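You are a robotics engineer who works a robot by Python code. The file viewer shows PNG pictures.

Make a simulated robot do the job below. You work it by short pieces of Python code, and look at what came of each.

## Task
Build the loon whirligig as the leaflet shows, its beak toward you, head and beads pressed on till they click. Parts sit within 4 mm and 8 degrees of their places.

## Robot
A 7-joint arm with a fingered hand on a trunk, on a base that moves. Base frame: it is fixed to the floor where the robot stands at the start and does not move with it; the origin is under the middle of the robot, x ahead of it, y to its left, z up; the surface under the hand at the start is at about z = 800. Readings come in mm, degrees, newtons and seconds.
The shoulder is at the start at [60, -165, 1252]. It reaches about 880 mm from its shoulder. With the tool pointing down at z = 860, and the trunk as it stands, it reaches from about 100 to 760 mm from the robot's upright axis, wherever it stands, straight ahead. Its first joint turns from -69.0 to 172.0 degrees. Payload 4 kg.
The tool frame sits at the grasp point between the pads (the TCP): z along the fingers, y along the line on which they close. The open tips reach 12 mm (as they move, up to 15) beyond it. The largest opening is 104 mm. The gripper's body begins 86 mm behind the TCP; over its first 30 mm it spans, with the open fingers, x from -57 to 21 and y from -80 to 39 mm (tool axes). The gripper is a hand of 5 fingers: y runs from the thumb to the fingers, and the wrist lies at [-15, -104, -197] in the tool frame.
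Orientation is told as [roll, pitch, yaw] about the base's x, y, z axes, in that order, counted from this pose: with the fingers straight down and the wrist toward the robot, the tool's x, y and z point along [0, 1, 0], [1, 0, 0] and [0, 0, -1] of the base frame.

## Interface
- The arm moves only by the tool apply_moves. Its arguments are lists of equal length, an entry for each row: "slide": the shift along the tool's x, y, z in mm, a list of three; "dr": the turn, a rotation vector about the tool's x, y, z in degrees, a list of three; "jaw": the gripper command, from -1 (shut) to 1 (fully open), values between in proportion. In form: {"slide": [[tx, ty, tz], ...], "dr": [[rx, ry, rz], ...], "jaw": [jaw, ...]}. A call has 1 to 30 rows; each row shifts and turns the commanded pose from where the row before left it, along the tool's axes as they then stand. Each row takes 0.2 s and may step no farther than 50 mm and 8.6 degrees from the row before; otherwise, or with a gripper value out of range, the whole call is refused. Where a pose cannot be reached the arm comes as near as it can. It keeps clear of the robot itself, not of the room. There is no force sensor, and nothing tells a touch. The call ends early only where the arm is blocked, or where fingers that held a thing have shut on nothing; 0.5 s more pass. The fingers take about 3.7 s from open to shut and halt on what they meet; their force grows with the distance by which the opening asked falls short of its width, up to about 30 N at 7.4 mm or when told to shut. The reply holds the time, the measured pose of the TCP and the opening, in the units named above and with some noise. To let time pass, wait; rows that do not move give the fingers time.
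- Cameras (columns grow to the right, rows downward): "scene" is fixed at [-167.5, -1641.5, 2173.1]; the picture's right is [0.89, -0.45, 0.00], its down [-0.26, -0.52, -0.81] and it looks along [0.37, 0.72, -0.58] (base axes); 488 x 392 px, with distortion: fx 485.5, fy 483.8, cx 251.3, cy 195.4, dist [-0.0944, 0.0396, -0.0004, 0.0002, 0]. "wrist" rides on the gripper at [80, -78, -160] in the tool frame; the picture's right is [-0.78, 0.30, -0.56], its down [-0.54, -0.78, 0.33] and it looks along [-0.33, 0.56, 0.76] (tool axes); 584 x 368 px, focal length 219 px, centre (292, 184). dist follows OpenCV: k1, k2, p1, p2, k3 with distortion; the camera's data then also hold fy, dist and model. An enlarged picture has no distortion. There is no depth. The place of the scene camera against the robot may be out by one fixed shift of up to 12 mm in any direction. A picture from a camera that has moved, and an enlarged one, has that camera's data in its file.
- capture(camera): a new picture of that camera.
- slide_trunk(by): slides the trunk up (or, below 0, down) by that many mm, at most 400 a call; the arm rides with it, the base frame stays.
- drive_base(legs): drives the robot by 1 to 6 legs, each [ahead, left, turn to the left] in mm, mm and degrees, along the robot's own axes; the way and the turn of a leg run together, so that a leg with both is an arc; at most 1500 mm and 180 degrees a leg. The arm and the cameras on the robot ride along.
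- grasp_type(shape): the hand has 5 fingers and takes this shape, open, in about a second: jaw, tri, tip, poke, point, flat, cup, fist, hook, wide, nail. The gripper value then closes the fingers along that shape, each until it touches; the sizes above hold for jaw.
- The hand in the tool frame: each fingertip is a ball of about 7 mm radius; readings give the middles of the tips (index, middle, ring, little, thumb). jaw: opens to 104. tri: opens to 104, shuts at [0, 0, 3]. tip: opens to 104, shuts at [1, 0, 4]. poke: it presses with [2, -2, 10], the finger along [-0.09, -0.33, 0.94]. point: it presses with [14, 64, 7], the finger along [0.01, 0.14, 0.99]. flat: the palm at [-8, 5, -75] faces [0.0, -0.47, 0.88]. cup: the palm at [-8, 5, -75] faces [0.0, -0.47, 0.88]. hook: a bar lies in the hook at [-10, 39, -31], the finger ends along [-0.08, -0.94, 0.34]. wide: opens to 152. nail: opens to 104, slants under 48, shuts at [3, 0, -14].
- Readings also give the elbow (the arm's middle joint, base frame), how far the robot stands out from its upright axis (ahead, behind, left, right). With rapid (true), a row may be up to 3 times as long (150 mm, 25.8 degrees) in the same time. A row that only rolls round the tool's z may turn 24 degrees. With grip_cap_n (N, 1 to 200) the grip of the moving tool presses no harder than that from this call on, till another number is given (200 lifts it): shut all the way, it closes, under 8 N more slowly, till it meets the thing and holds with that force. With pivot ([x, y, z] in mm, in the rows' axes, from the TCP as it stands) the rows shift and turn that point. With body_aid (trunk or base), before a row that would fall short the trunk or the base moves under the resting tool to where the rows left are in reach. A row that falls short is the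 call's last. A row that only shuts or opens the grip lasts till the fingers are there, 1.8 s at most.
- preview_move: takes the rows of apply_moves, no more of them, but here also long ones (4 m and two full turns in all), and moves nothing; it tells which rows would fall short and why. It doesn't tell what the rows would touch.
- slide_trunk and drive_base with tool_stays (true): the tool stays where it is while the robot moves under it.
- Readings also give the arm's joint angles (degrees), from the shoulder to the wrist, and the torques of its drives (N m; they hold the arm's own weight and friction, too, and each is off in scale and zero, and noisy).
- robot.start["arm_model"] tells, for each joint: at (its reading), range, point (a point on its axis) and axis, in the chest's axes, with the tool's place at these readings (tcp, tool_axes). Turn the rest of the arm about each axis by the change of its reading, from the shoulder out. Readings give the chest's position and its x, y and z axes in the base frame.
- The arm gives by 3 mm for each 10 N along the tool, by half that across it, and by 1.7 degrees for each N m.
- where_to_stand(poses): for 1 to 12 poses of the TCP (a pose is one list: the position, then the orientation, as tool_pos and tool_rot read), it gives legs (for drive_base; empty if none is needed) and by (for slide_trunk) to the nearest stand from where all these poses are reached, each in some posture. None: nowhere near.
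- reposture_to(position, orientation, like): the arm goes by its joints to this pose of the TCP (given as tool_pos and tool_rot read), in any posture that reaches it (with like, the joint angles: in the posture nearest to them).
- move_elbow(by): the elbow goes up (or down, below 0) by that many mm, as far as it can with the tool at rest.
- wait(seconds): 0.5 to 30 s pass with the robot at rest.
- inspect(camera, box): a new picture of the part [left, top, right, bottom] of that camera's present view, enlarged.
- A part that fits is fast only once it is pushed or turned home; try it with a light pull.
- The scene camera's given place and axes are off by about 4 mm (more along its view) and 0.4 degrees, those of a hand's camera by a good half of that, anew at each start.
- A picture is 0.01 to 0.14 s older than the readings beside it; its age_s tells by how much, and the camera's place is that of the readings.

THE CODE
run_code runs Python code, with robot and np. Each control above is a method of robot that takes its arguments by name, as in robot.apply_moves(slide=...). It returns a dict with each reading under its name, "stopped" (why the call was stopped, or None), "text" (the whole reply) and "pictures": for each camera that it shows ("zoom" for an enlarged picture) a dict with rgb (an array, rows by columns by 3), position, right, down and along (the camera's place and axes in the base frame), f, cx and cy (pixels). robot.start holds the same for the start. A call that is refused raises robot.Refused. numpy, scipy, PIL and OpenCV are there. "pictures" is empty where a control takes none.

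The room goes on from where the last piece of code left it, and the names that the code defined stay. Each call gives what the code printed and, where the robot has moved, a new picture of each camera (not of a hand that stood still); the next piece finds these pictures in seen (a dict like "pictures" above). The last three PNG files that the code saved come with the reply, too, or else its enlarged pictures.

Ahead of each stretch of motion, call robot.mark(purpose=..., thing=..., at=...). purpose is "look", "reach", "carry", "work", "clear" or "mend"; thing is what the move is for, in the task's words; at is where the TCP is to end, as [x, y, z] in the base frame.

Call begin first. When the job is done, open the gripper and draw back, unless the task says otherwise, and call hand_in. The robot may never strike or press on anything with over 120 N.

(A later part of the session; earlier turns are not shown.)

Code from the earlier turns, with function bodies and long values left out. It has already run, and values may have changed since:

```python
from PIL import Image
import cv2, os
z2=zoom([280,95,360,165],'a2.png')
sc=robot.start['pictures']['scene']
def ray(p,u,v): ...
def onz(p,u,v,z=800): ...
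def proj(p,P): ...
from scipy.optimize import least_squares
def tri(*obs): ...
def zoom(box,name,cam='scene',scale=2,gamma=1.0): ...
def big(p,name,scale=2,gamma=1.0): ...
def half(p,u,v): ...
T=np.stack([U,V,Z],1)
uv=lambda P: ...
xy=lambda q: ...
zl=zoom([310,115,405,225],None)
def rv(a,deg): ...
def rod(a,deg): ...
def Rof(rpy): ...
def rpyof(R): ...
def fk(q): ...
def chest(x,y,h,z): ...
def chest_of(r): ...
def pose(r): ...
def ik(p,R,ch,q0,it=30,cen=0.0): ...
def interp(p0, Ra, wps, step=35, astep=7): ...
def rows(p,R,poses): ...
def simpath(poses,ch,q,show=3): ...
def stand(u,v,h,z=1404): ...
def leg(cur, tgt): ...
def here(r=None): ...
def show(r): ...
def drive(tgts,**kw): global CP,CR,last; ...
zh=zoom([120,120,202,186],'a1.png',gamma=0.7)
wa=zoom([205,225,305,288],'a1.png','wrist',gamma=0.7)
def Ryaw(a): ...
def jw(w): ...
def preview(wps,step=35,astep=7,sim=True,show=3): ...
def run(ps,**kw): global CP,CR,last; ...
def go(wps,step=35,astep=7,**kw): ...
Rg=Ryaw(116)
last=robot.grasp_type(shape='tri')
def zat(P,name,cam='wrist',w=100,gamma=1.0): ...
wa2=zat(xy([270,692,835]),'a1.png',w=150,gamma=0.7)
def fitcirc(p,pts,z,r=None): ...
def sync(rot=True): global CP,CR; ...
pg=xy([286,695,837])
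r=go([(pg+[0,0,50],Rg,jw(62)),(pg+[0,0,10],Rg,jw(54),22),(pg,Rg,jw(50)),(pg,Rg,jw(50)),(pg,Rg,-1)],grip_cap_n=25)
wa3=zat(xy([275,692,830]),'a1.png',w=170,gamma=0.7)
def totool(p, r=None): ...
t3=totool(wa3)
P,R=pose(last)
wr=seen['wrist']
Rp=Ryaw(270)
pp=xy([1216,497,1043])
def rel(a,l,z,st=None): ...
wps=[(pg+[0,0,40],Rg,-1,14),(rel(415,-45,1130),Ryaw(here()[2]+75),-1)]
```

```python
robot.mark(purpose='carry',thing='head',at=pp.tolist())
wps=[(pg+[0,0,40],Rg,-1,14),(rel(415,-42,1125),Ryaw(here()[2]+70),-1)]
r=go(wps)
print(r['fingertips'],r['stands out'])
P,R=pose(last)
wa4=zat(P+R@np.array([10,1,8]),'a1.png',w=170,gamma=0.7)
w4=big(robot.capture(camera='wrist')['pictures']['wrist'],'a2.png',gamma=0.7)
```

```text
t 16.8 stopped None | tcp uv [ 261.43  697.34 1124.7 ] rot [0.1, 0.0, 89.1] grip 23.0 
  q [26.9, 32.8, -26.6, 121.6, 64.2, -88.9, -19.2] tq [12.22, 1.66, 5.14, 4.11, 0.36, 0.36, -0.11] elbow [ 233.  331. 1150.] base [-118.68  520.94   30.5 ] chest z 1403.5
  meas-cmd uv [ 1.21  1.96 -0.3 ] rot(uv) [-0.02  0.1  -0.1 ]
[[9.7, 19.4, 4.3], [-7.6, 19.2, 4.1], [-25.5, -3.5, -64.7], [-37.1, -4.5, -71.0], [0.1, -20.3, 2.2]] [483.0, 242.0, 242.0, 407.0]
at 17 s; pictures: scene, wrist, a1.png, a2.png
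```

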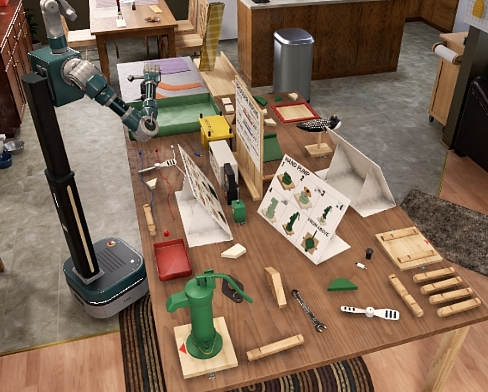

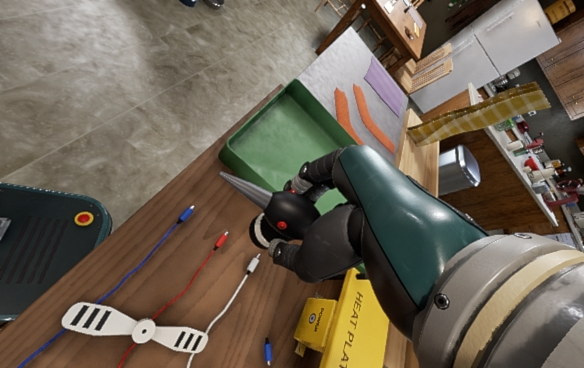

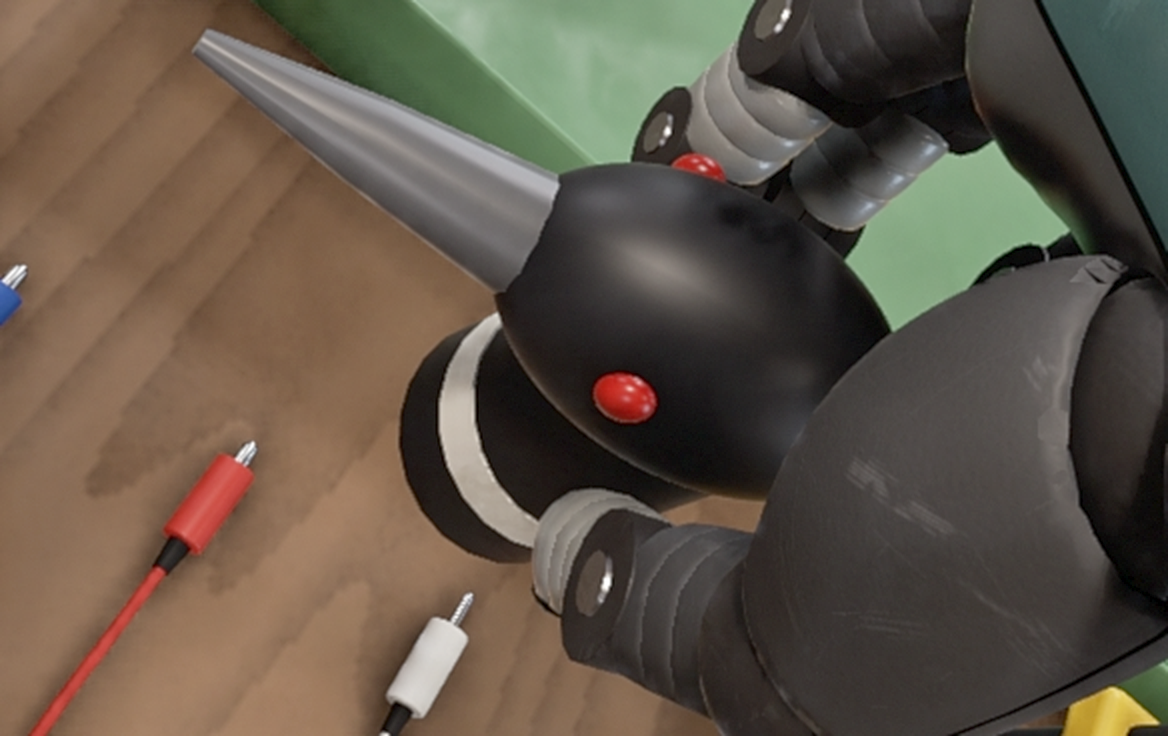

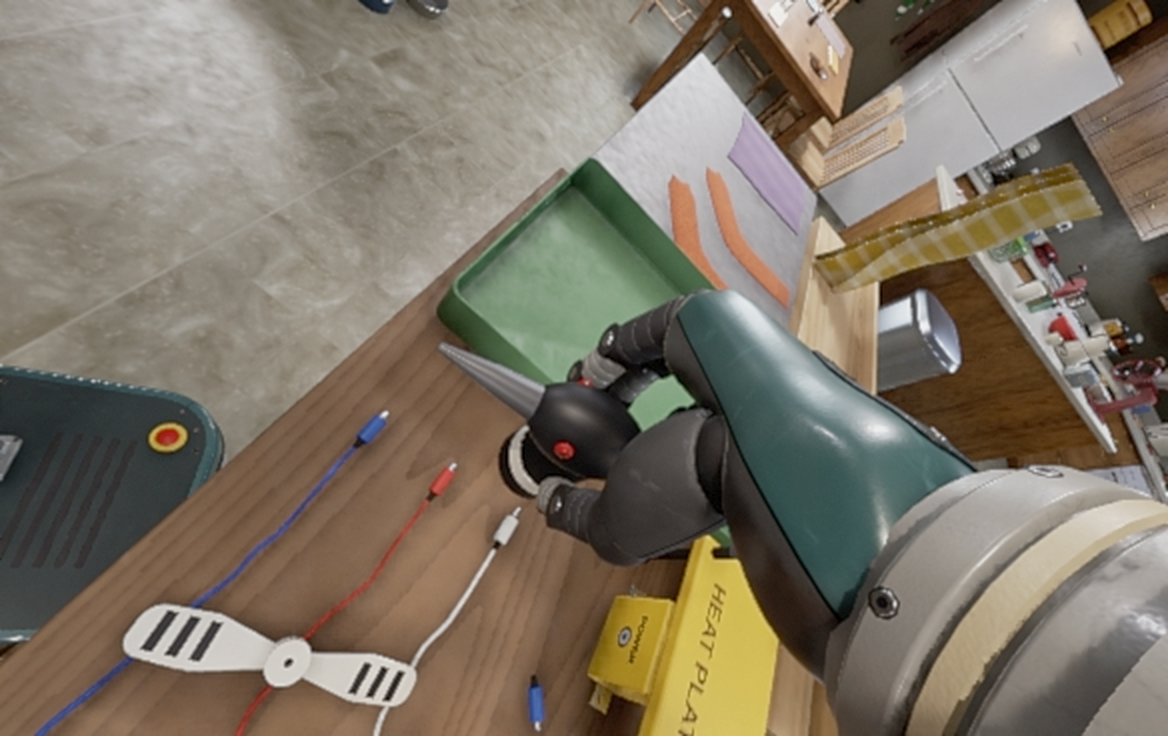

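```python
def arcs(cur,tgts,n=5):
    for t in tgts:
        t=list(t);t[2]=cur[2]+(t[2]-cur[2]+180)%360-180
        a,l,d=leg(cur,t);p=np.array(cur[:2],float);o=[]
        for k in range(100):
            h=np.radians(cur[2]+d*(k+.5)/100);p=p+np.array([a*np.cos(h)-l*np.sin(h),a*np.sin(h)+l*np.cos(h)])/100
            if (k+1)%(100//n)==0:o.append((round(p[0]),round(p[1]),round(np.degrees(h))))
        print([a,l,d],o);cur=t
tg=[(-250,100,75),(-260,-350,120),(-200,-800,168)]
arcs(here(),tg)
robot.mark(purpose='carry',thing='head',at=pp.tolist())
r=drive(tg)
w5=big(robot.capture(camera='wrist')['pictures']['wrist'],'a2.png',gamma=0.7)
```

```text
[-425.2, -154.1, 44.5] [(-171, 447, 39), (-211, 366, 48), (-238, 280, 57), (-251, 190, 66), (-250, 100, 75)]
[-456.5, 70.4, 45.0] [(-280, 13, 84), (-297, -78, 93), (-299, -170, 102), (-287, -262, 111), (-260, -350, 120)]
[-322.4, 338.6, 48.0] [(-279, -441, 129), (-282, -535, 139), (-270, -627, 149), (-242, -717, 158), (-200, -800, 168)]
[[-425.2, -154.1, 44.5], [-456.5, 70.4, 45.0], [-322.4, 338.6, 48.0]]
t 25.0 stopped None | tcp uv [-607.57 -674.73 1123.1 ] rot [0.3, -0.2, -133.5] grip 22.8 
  q [27.1, 32.0, -27.8, 123.8, 62.6, -89.8, -17.0] tq [11.81, 2.59, 5.32, 4.09, 0.34, 0.43, -0.13] elbow [-339. -433. 1148.] base [-207.81 -810.02  167.5 ] chest z 1401.3
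at 25 s; pictures: scene, wrist, a2.png
```

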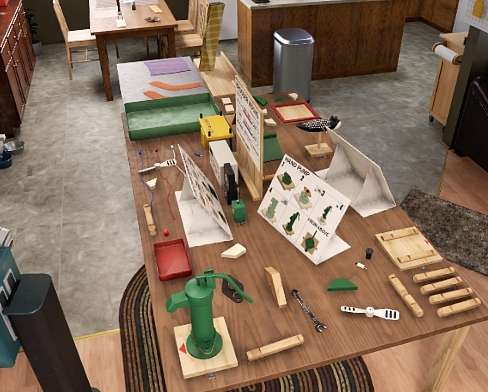

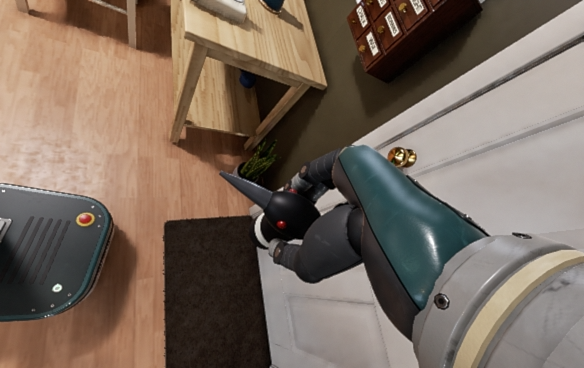

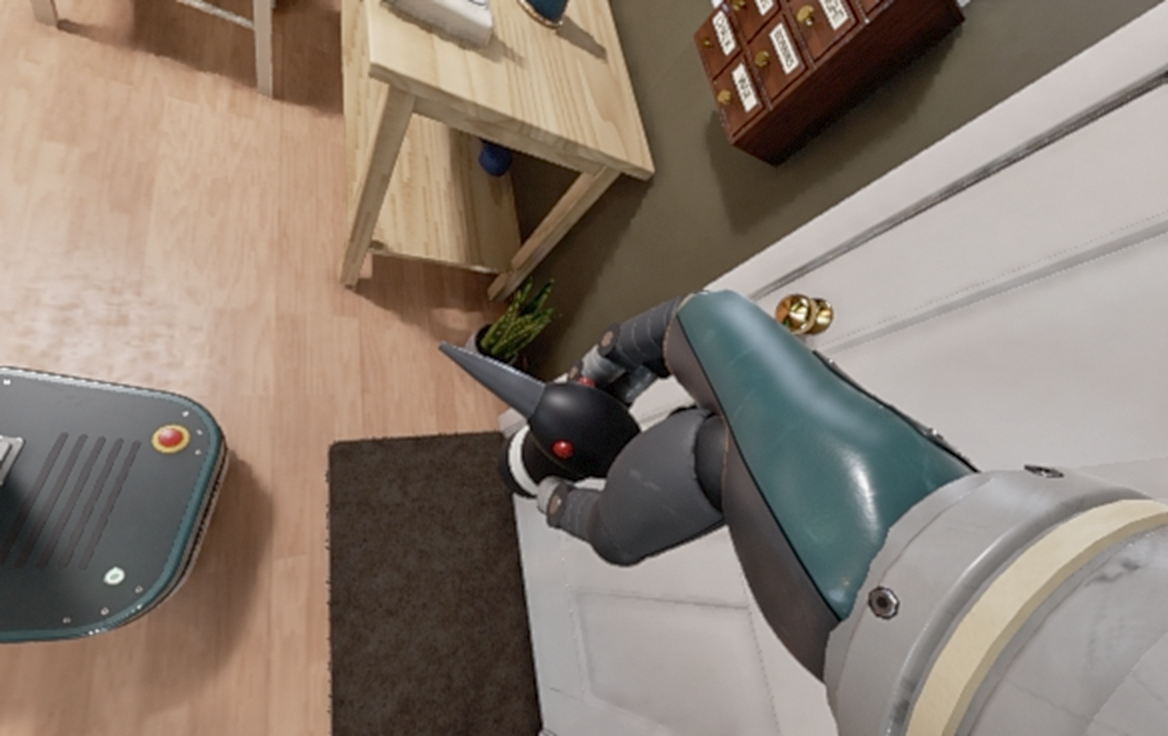

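```python
for n,a in dict(door1=(503,425),door2=(541,730),mat=(330,443),leg1=(348,287),leg2=(492,300),pot=(480,350),chair1=(268,96),chair2=(50,26),tl=(0,0),l=(0,200),l2=(0,350)).items(): print(n,uv(onz(w5,*a,0)))
for z in (750,800,850,900): print(z,uv(onz(w5,370,65,z)),uv(onz(w5,653,172,z)))
def floormap(pics,name,z=0,ur=(-1500,3000),vr=(-3000,1500),s=4):
    us=np.arange(ur[0],ur[1],s);vs=np.arange(vr[1],vr[0],-s);G=np.stack(np.meshgrid(us,vs),-1).reshape(-1,2)
    P=np.c_[G,np.full(len(G),z)]@T.T;out=np.zeros((len(G),3),np.uint8)
    for p in pics:
        q=proj(p,P);H,W=p['rgb'].shape[:2];d=(P-p['position']);d/=np.linalg.norm(d,axis=1)[:,None]
        ok=(d@p['along']>0.45)&(q[:,0]>=0)&(q[:,0]<W-1)&(q[:,1]>=0)&(q[:,1]<H-1)
        out[ok]=p['rgb'][q[ok,1].astype(int),q[ok,0].astype(int)]
    im=out.reshape(len(vs),len(us),3).copy()
    for u in range(-3000,4000,500):
        x=int((u-ur[0])/s);cv2.line(im,(x,0),(x,im.shape[0]),(0,255,255),1);cv2.putText(im,str(u),(x+2,12),0,0.4,(0,255,255))
    for v in range(-4000,4000,500):
        y=int((vr[1]-v)/s);cv2.line(im,(0,y),(im.shape[1],y),(0,255,255),1);cv2.putText(im,str(v),(2,y-2),0,0.4,(0,255,255))
    cv2.rectangle(im,(int((126-ur[0])/s),int((vr[1]-1274)/s)),(int((1340-ur[0])/s),int((vr[1]+790)/s)),(255,255,0),1)
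    Image.fromarray(im).save(name)
floormap([seen['scene'],w5],'a1.png')
```

```text
door1 [-1106.47  -942.08     0.  ]
door2 [-1116.74  -108.66     0.  ]
mat [-621.78 -913.17    0.  ]
leg1 [ -665.13 -1372.48     0.  ]
leg2 [-1118.39 -1394.34     0.  ]
pot [-1054.3  -1199.11     0.  ]
chair1 [ -449.82 -2001.01     0.  ]
chair2 [   -8.   -2001.06     0.  ]
tl [   75.3 -2032.1     0. ]
l [   -5.49 -1474.88     0.  ]
l2 [  -55.08 -1132.78     0.  ]
750 [ -599.66 -1338.47   750.  ] [-1198.26 -1355.85   750.  ]
800 [ -590.21 -1274.13   800.  ] [-1132.63 -1289.87   800.  ]
850 [ -580.76 -1209.79   850.  ] [-1067.01 -1223.9    850.  ]
900 [ -571.31 -1145.44   900.  ] [-1001.38 -1157.92   900.  ]
at 25 s; pictures: a1.png
```

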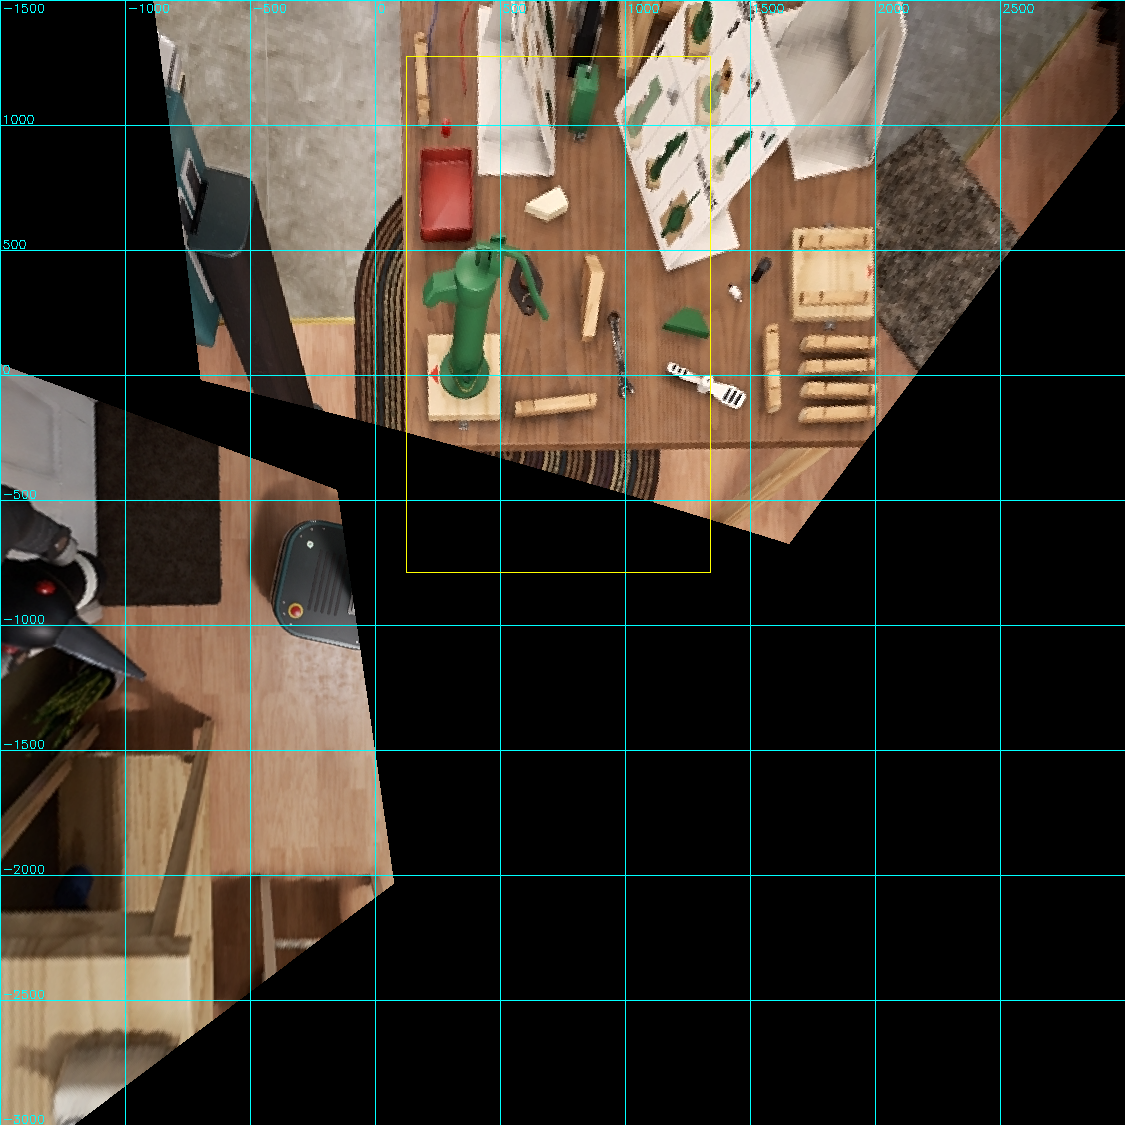

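```python
tg=[(-90,-1080,208),(220,-1190,250)]
arcs(here(),tg)
r=drive(tg)
w6=big(robot.capture(camera='wrist')['pictures']['wrist'],'a2.png',gamma=0.7)
floormap([seen['scene'],w5,w6],'a1.png')
```

```text
[-82.0, 289.4, 40.5] [(-200, -870, 175), (-184, -928, 183), (-160, -983, 192), (-128, -1034, 200), (-90, -1080, 208)]
[-123.1, 313.1, 42.0] [(-36, -1120, 216), (24, -1151, 225), (87, -1174, 233), (153, -1187, 241), (220, -1190, 250)]
[[-82.0, 289.4, 40.5], [-123.1, 313.1, 42.0]]
t 29.7 stopped None | tcp uv [   36.99 -1565.09  1122.9 ] rot [0.3, 0.0, -51.1] grip 22.2 
  q [27.1, 31.9, -27.9, 123.8, 62.6, -89.8, -16.9] tq [11.3, 2.31, 5.53, 4.3, 0.32, 0.47, -0.08] elbow [ -170. -1270.  1146.] base [  215.84 -1185.79  -110.4 ] chest z 1401.3
at 30 s; pictures: scene, wrist, a2.png, a1.png
```

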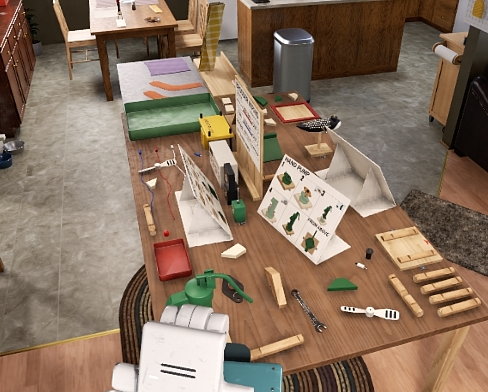

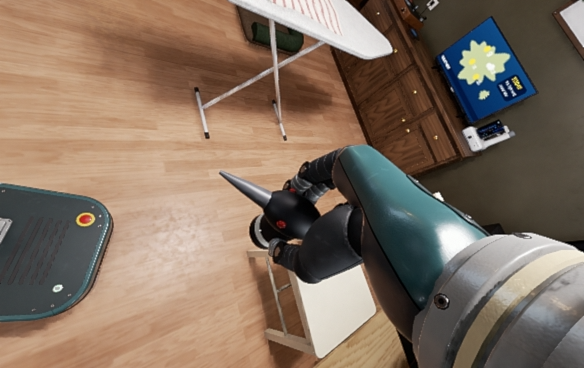

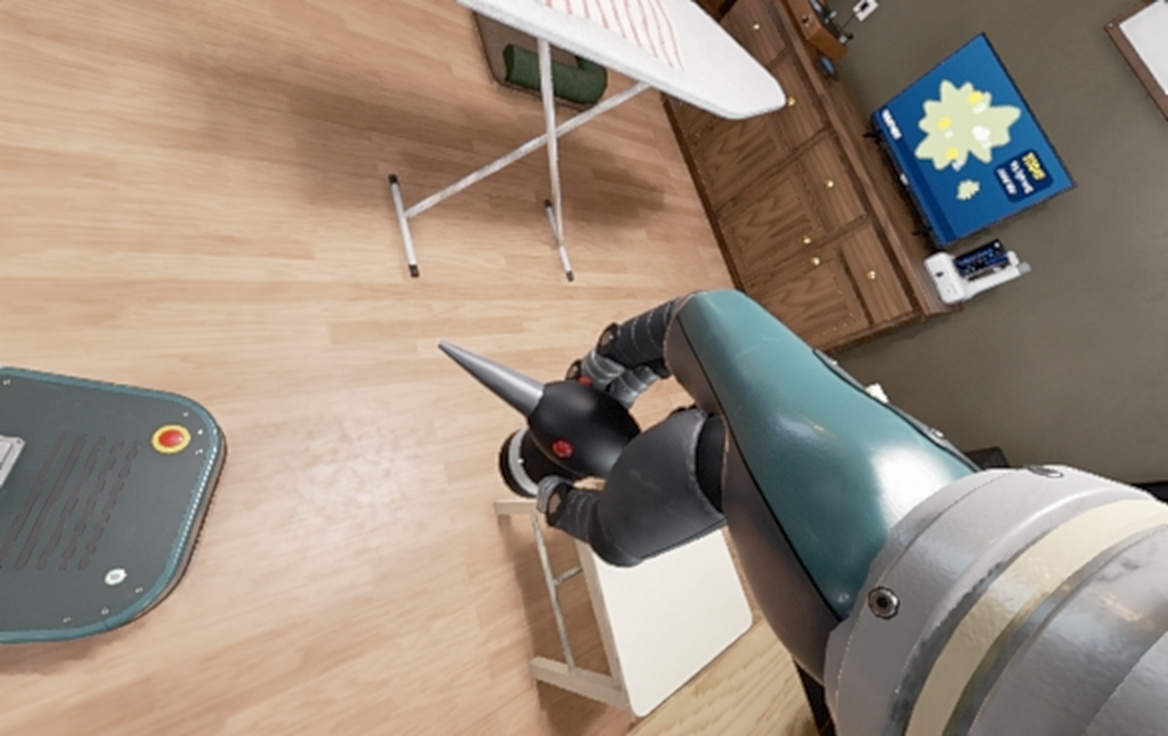

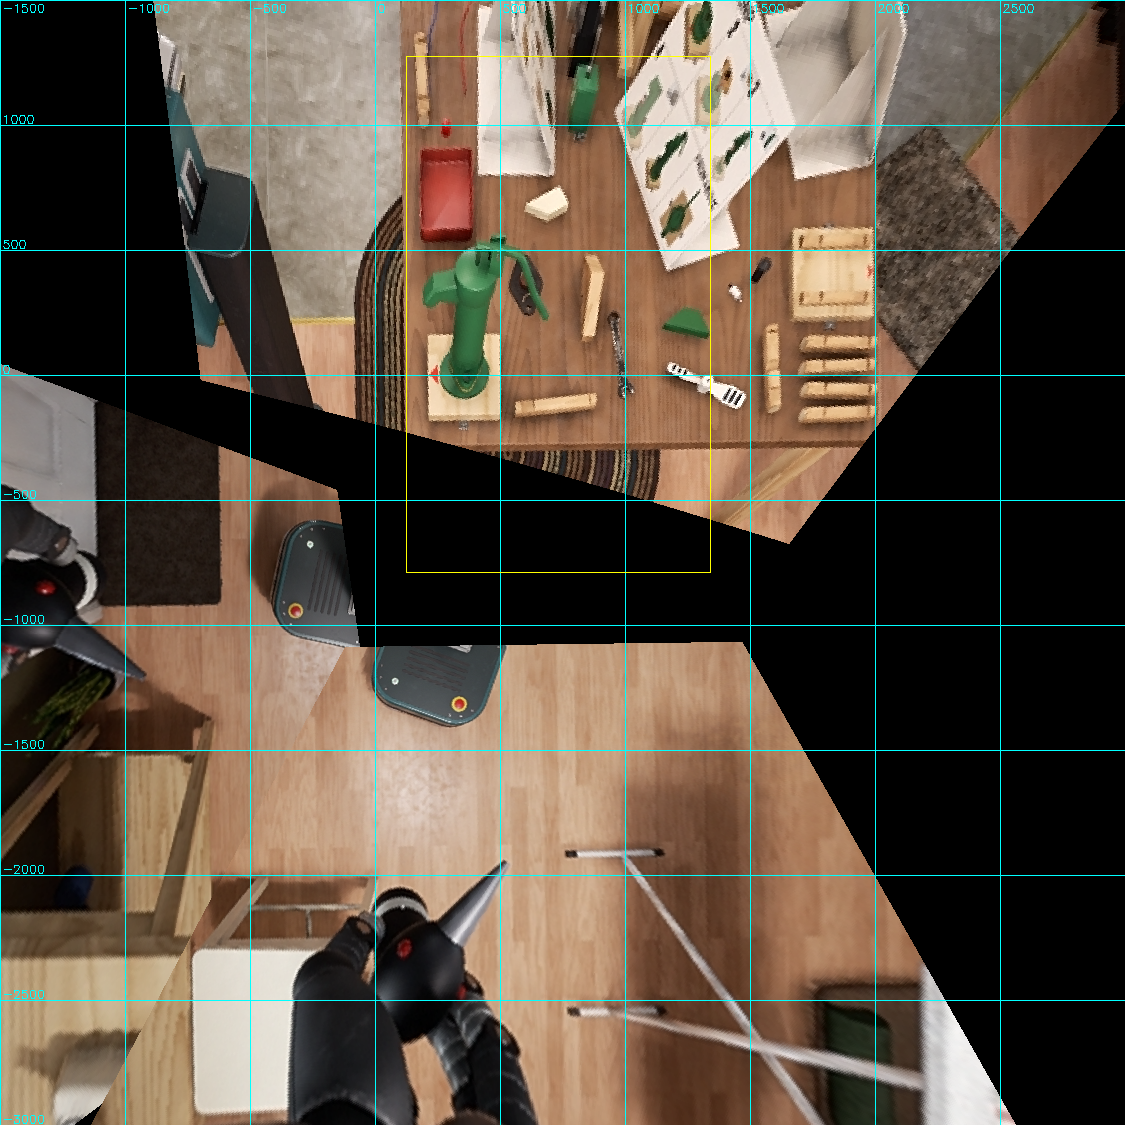

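```python
print([uv(onz(w6,785,100,z)) for z in (800,850,900)],[uv(onz(w6,458,0,z)) for z in (850,)])
CAMP=np.array([80,-78,-160.]);CAMA=np.array([t3['right'],t3['down'],t3['along']])
def camat(p,R): return dict(position=p+R@CAMP,right=R@CAMA[0],down=R@CAMA[1],along=R@CAMA[2],f=219.1,cx=292.,cy=184.)
HM=np.array([(219,172),(272,192),(285,182),(303,163),(345,146),(370,147),(410,180),(488,235),(540,232),(584,248),(584,368),(412,368),(412,340),(380,305),(360,265),(310,283),(272,262),(250,240),(250,222),(262,208)],np.float32)
LF=np.array([[1307,-72,802],[1230,340,802],[1085,314,1062],[1161,-100,1062]],float)
G=np.array([(LF[0]*(1-a)+LF[1]*a)*(1-b)+(LF[3]*(1-a)+LF[2]*a)*b for a in np.linspace(0,1,12) for b in np.linspace(0,.9,8)])@T.T
def vis(c,G):
    q=proj(c,G);return np.mean([(0<u<584) and (0<v<368) and cv2.pointPolygonTest(HM,(float(u),float(v)),False)<0 for u,v in q])
for h in (150,165,180,190,200,220):
    print(h,[(v,round(vis(camat(rel(415,-42,1123,(u,v,h)),Ryaw(h+70)),G),2).item()) for u in (1680,) for v in range(-200,700,100)])
print(vis(camat(xy([1216,497,1123]),Ryaw(270)),G),vis(camat(xy([1260,497,1123]),Ryaw(250)),G))
```

```text
[array([ 1097.18, -3092.73,   800.  ]), array([  986.55, -2923.22,   850.  ]), array([  875.92, -2753.7 ,   900.  ])] [array([  763.15, -1762.76,   850.  ])]
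150 [(-200, 0.58), (-100, 0.65), (0, 0.68), (100, 0.81), (200, 0.89), (300, 0.71), (400, 0.51), (500, 0.29), (600, 0.12)]
165 [(-200, 0.44), (-100, 0.65), (0, 0.79), (100, 0.75), (200, 0.83), (300, 0.92), (400, 0.84), (500, 0.66), (600, 0.46)]
180 [(-200, 0.25), (-100, 0.38), (0, 0.51), (100, 0.75), (200, 0.78), (300, 0.81), (400, 0.91), (500, 0.98), (600, 0.9)]
190 [(-200, 0.04), (-100, 0.27), (0, 0.41), (100, 0.55), (200, 0.73), (300, 0.76), (400, 0.75), (500, 0.88), (600, 1.0)]
200 [(-200, 0.0), (-100, 0.1), (0, 0.3), (100, 0.42), (200, 0.49), (300, 0.67), (400, 0.66), (500, 0.66), (600, 0.77)]
220 [(-200, 0.0), (-100, 0.0), (0, 0.02), (100, 0.18), (200, 0.36), (300, 0.39), (400, 0.36), (500, 0.32), (600, 0.22)]
0.90625 0.96875
at 30 s; pictures: none, as the robot has not moved
```

```python
tg=[(600,-1165,205),(1300,-1160,186),(1570,-1060,186),(1695,-800,186),(1695,100,180)]
arcs(here(),tg)
r=drive(tg)
w7=big(robot.capture(camera='wrist')['pictures']['wrist'],'a2.png',gamma=0.9)
```

```text
[-282.9, 275.1, -44.6] [(289, -1158, -119), (367, -1141, -128), (445, -1137, -137), (524, -1145, -146), (600, -1165, -155)]
[-679.0, 183.1, -19.0] [(739, -1145, -159), (879, -1135, -163), (1020, -1134, -166), (1161, -1142, -170), (1300, -1160, -174)]
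[-279.0, -71.2, 0.0] [(1354, -1140, -174), (1408, -1120, -174), (1462, -1100, -174), (1516, -1080, -174), (1570, -1060, -174)]
[-151.5, -245.5, 0.0] [(1595, -1008, -174), (1620, -956, -174), (1645, -904, -174), (1670, -852, -174), (1695, -800, -174)]
[-47.1, -899.2, -6.0] [(1687, -620, -175), (1684, -440, -176), (1684, -260, -178), (1687, -80, -179), (1695, 100, -180)]
[[-282.9, 275.1, -44.6], [-679.0, 183.1, -19.0], [-279.0, -71.2, 0.0], [-151.5, -245.5, 0.0], [-47.1, -899.2, -6.0]]
t 45.0 stopped None | tcp uv [1271.27  148.38 1123.4 ] rot [0.4, -0.1, -120.7] grip 22.6 
  q [27.2, 31.9, -27.9, 123.8, 62.5, -89.8, -16.8] tq [11.4, 2.42, 5.49, 4.89, 0.32, 0.4, -0.11] elbow [1478.  445. 1150.] base [1693.05  111.1   180.1 ] chest z 1401.1
at 45 s; pictures: scene, wrist, a2.png
```

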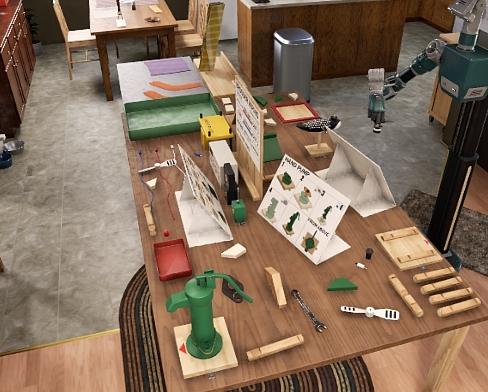

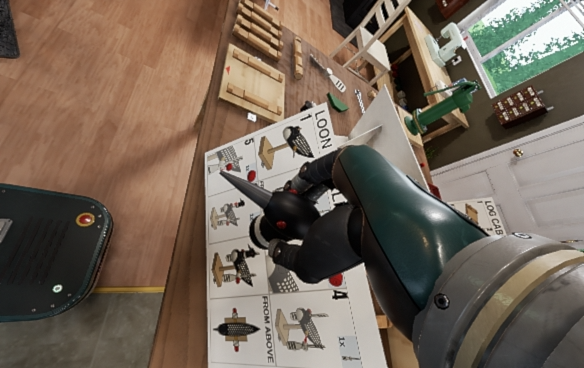

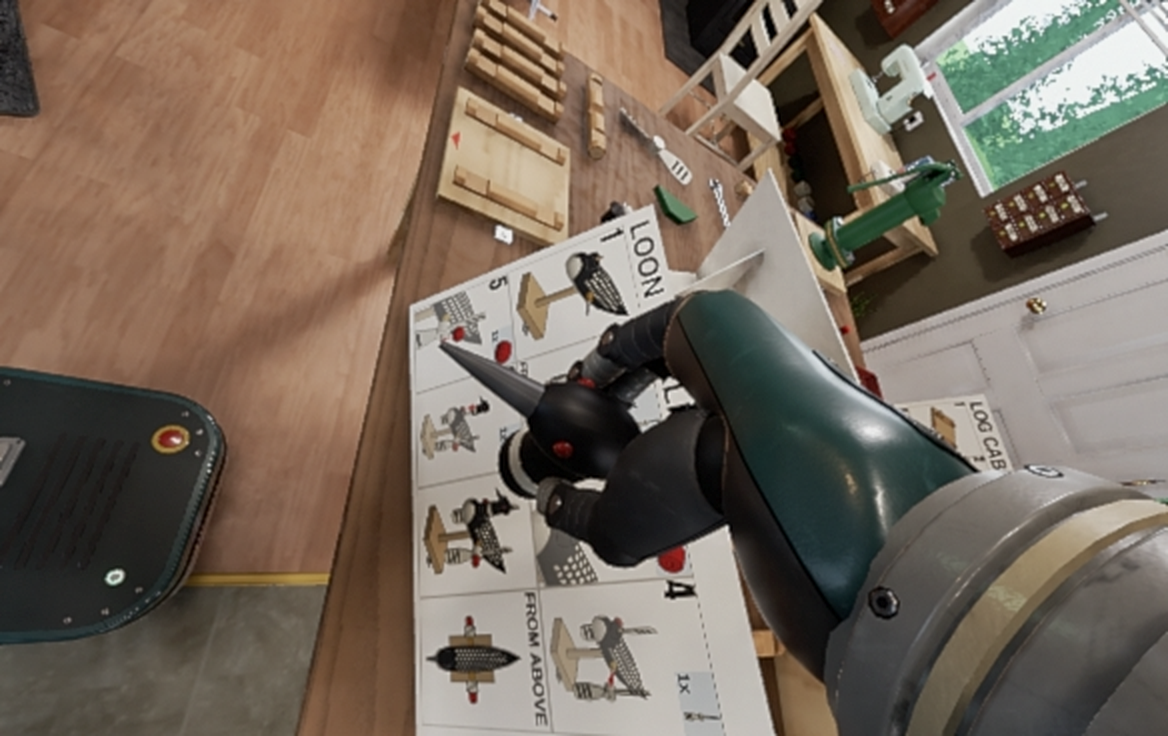

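```python
def mosaic(cam,box,w=146):
    # high-res mosaic of the camera's view as one picture dict
    p=robot.capture(camera=cam)['pictures'][cam];H,W=p['rgb'].shape[:2];h=w*H/W;s=W/w
    out=dict(p);out['f']=p['f']*s;out['cx']=(p['cx']-box[0])*s;out['cy']=(p['cy']-box[1])*s
    out.pop('dist',None);out.pop('fy',None)
    im=np.zeros((int((box[3]-box[1])*s),int((box[2]-box[0])*s),3),np.uint8)
    for x in np.arange(box[0],box[2],w*0.95):
        for y in np.arange(box[1],box[3],h*0.95):
            x0=min(x,W-w);y0=min(y,H-h)
            z=robot.inspect(camera=cam,box=[int(x0),int(y0),int(x0+w),int(y0+h)])['pictures']['zoom']
            k=out['f']/z['f'];M=np.array([[k,0,out['cx']-k*z['cx']],[0,k,out['cy']-k*z['cy']]])
            cv2.warpAffine(z['rgb'],M,(im.shape[1],im.shape[0]),im,borderMode=cv2.BORDER_TRANSPARENT)
    out['rgb']=im;return out
m7=mosaic('wrist',[195,90,400,368])
Image.fromarray(np.rot90(m7['rgb'])).resize((1500,1106),Image.LANCZOS).save('a1.png')
wa=zoom([360,110,470,210],'a2.png','wrist')
```

```text
at 45 s; pictures: a1.png, a2.png
```

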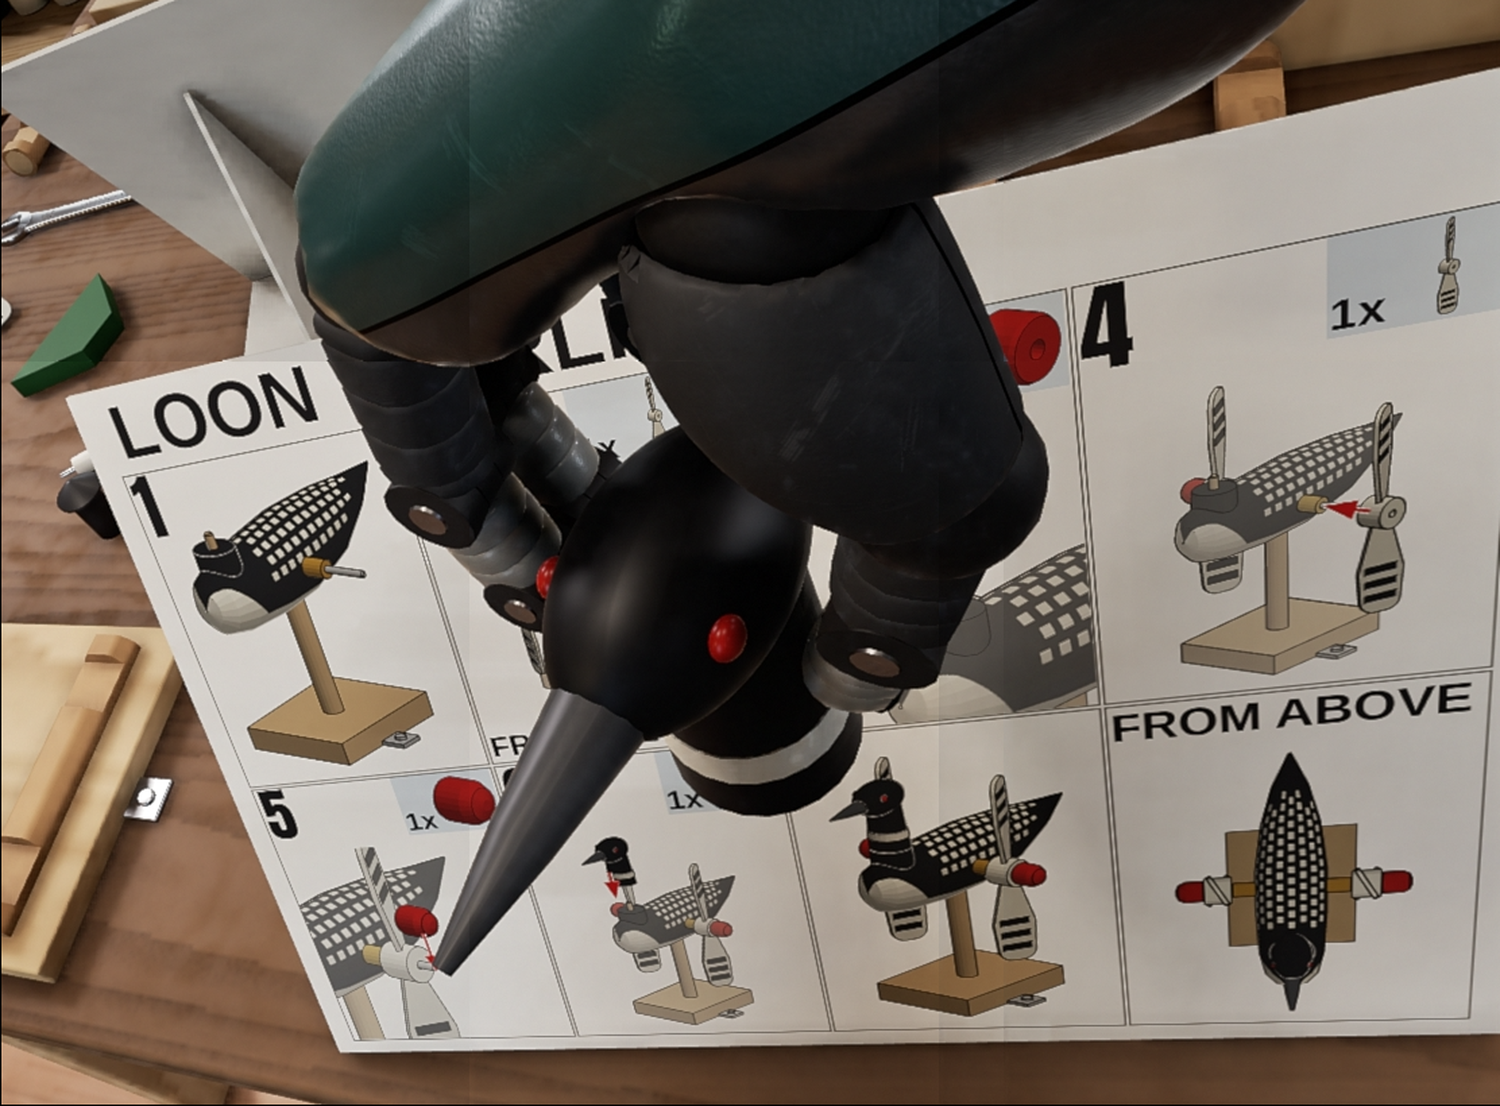

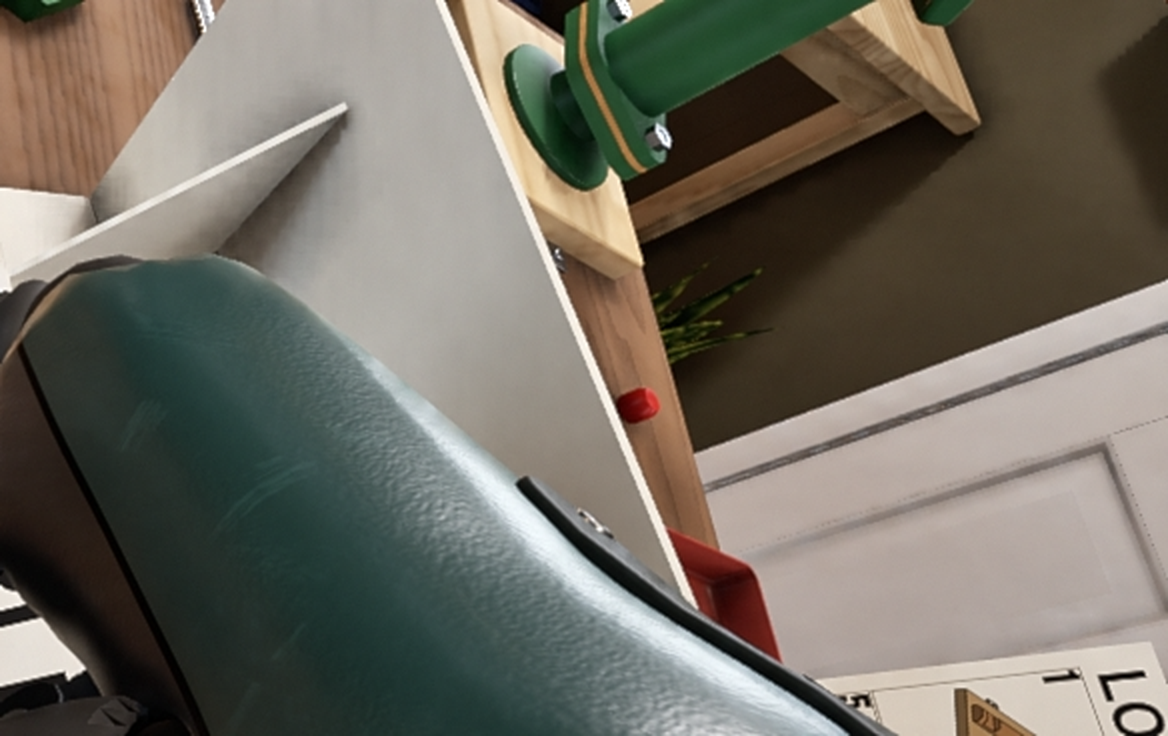

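```python
print('bead2',uv(onz(wa,638,406,812)))
wb2=wa
parts=[]
for x in range(110,488,110):
    for y in range(70,392,88):
        x0=min(x,488-122);y0=min(y,392-98)
        parts.append(robot.inspect(camera='scene',box=[x0,y0,x0+122,y0+98])['pictures']['zoom'])
SC_START=parts
floormap(parts,'a1.png',z=800,ur=(0,1500),vr=(-900,1400),s=1.7)
```

```text
bead2 [ 235.26 -397.04  812.  ]
at 45 s; pictures: a1.png
```

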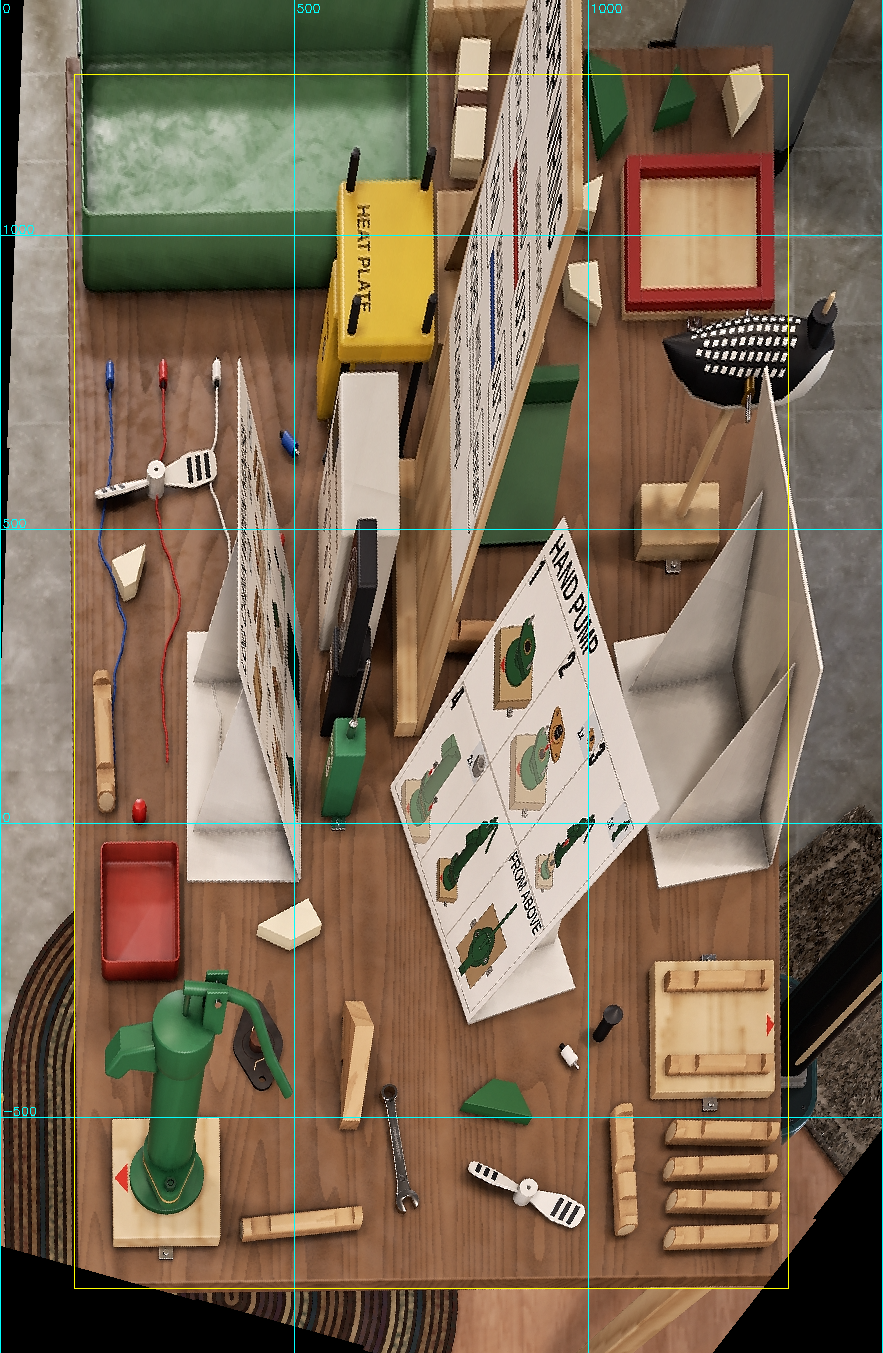

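```python
park=xy([1265,655,838])
robot.mark(purpose='carry',thing='head',at=park.tolist())
r=drive([(1675,600,188)])
w8=big(robot.capture(camera='wrist')['pictures']['wrist'],'a2.png',gamma=0.9)
m8=mosaic('wrist',[150,0,440,368],w=110)
Image.fromarray(np.rot90(m8['rgb'])).resize((1472,1160),Image.LANCZOS).save('a1.png')
```

```text
[[-16.5, -489.3, 7.9]]
t 49.3 stopped None | tcp uv [1244.97  589.78 1120.3 ] rot [1.2, -0.3, -113.6] grip 22.6 
  q [24.6, 32.5, -29.1, 132.2, 59.1, -91.1, -10.5] tq [10.46, 1.13, 4.36, 4.74, 0.23, 0.41, -0.07] elbow [1423.  905. 1144.] base [1669.21  598.88  188.1 ] chest z 1405.4
at 49 s; pictures: scene, wrist, a2.png, a1.png
```

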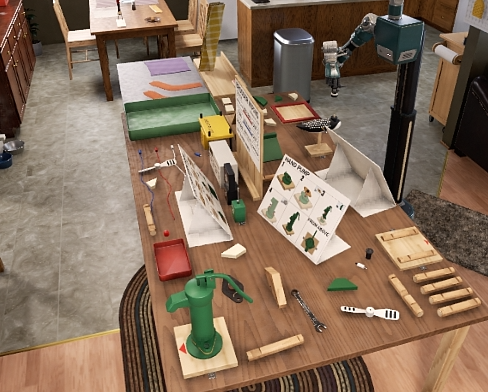

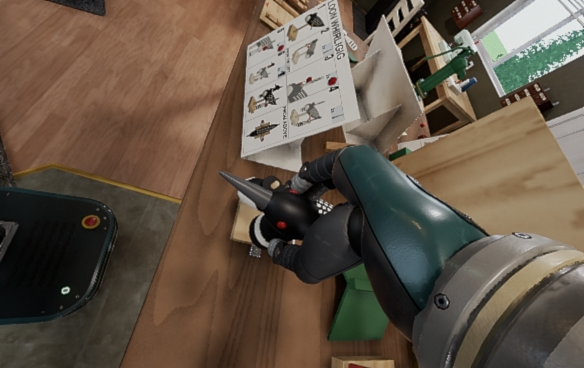

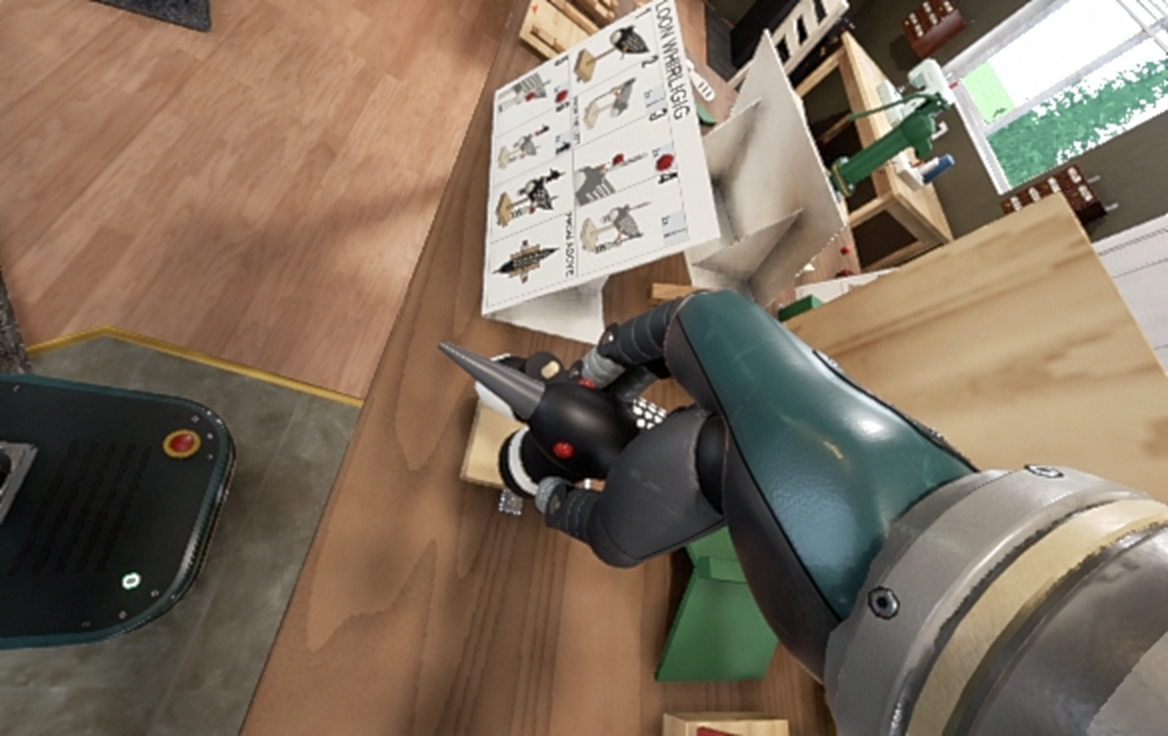

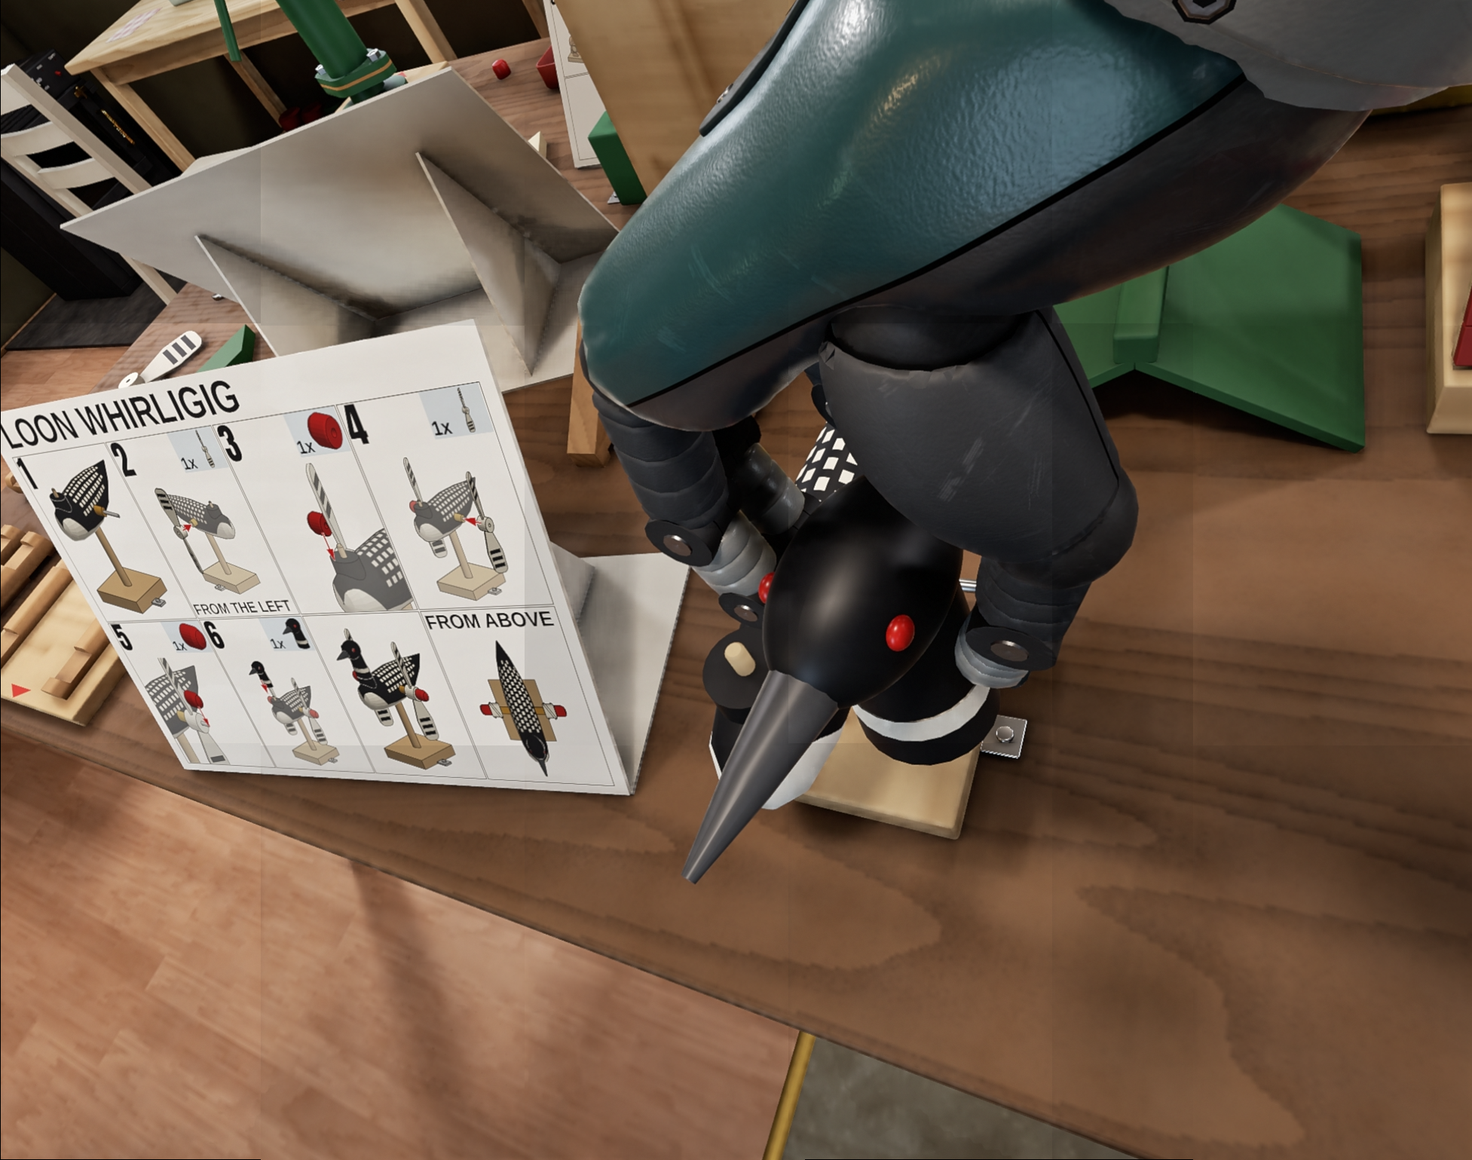

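```python
def d8(X,Y): return (w8,2*(440-Y/4),2*X/4)
for n,a,b in [('top corner',d8(472,320),(zl,260,81)),('peg top',d8(734,650),half(z2,645,224)),('front near',d8(186,768),(zl,759,647)),('back far',d8(692,552),(zl,180,410)),('base t4',d8(958,826),half(z2,548,537)),('bead2',d8(501,69),(wb2,638,406))]:
    X,e=tri(a,b);print(n,uv(X),e)
print('front far',uv(onz(*d8(631,795),802)),'front near',uv(onz(*d8(186,768),802)),'back far',uv(onz(*d8(692,552),802)),'base',uv(onz(*d8(958,838),800)))
print('edge',uv(onz(*d8(350,858),800)),uv(onz(*d8(1150,1158),800)))
X,e=tri(d8(186,768),(w7,410,306));print(uv(X),e)
P,R=pose(last)
zs=zat(P,'a1.png','scene',w=82,gamma=0.7)
print(proj(zs,P+R@np.array([0.2,-1,38.3])),proj(zs,P+R@np.array([70,-1,-20])))
wl=zoom([270,15,350,70],'a2.png','wrist')
```

```text
top corner [1082.98  309.51 1064.33] [0.31 0.31]
peg top [1216.06  496.15 1018.38] [0.72 0.72]
front near [1307.15  -75.03  804.57] [1.83 1.83]
back far [1041.98  302.35  802.76] [0.51 0.51]
base t4 [1204.13  546.06  821.09] [0.8 0.8]
bead2 [ 214.59 -407.48  805.21] [1.64 1.64]
front far [1229.89  337.5   802.  ] front near [1308.53  -80.59  802.  ] back far [1042.   301.6  802. ] base [1203.7   543.21  800.  ]
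edge [1325.69  138.97  800.  ] [1318.29  654.17  800.  ]
[1306.62  -81.83  801.65] [1.91 1.91]
[[479.51 467.35]] [[639.3  342.86]]
at 49 s; pictures: a1.png, a2.png
```

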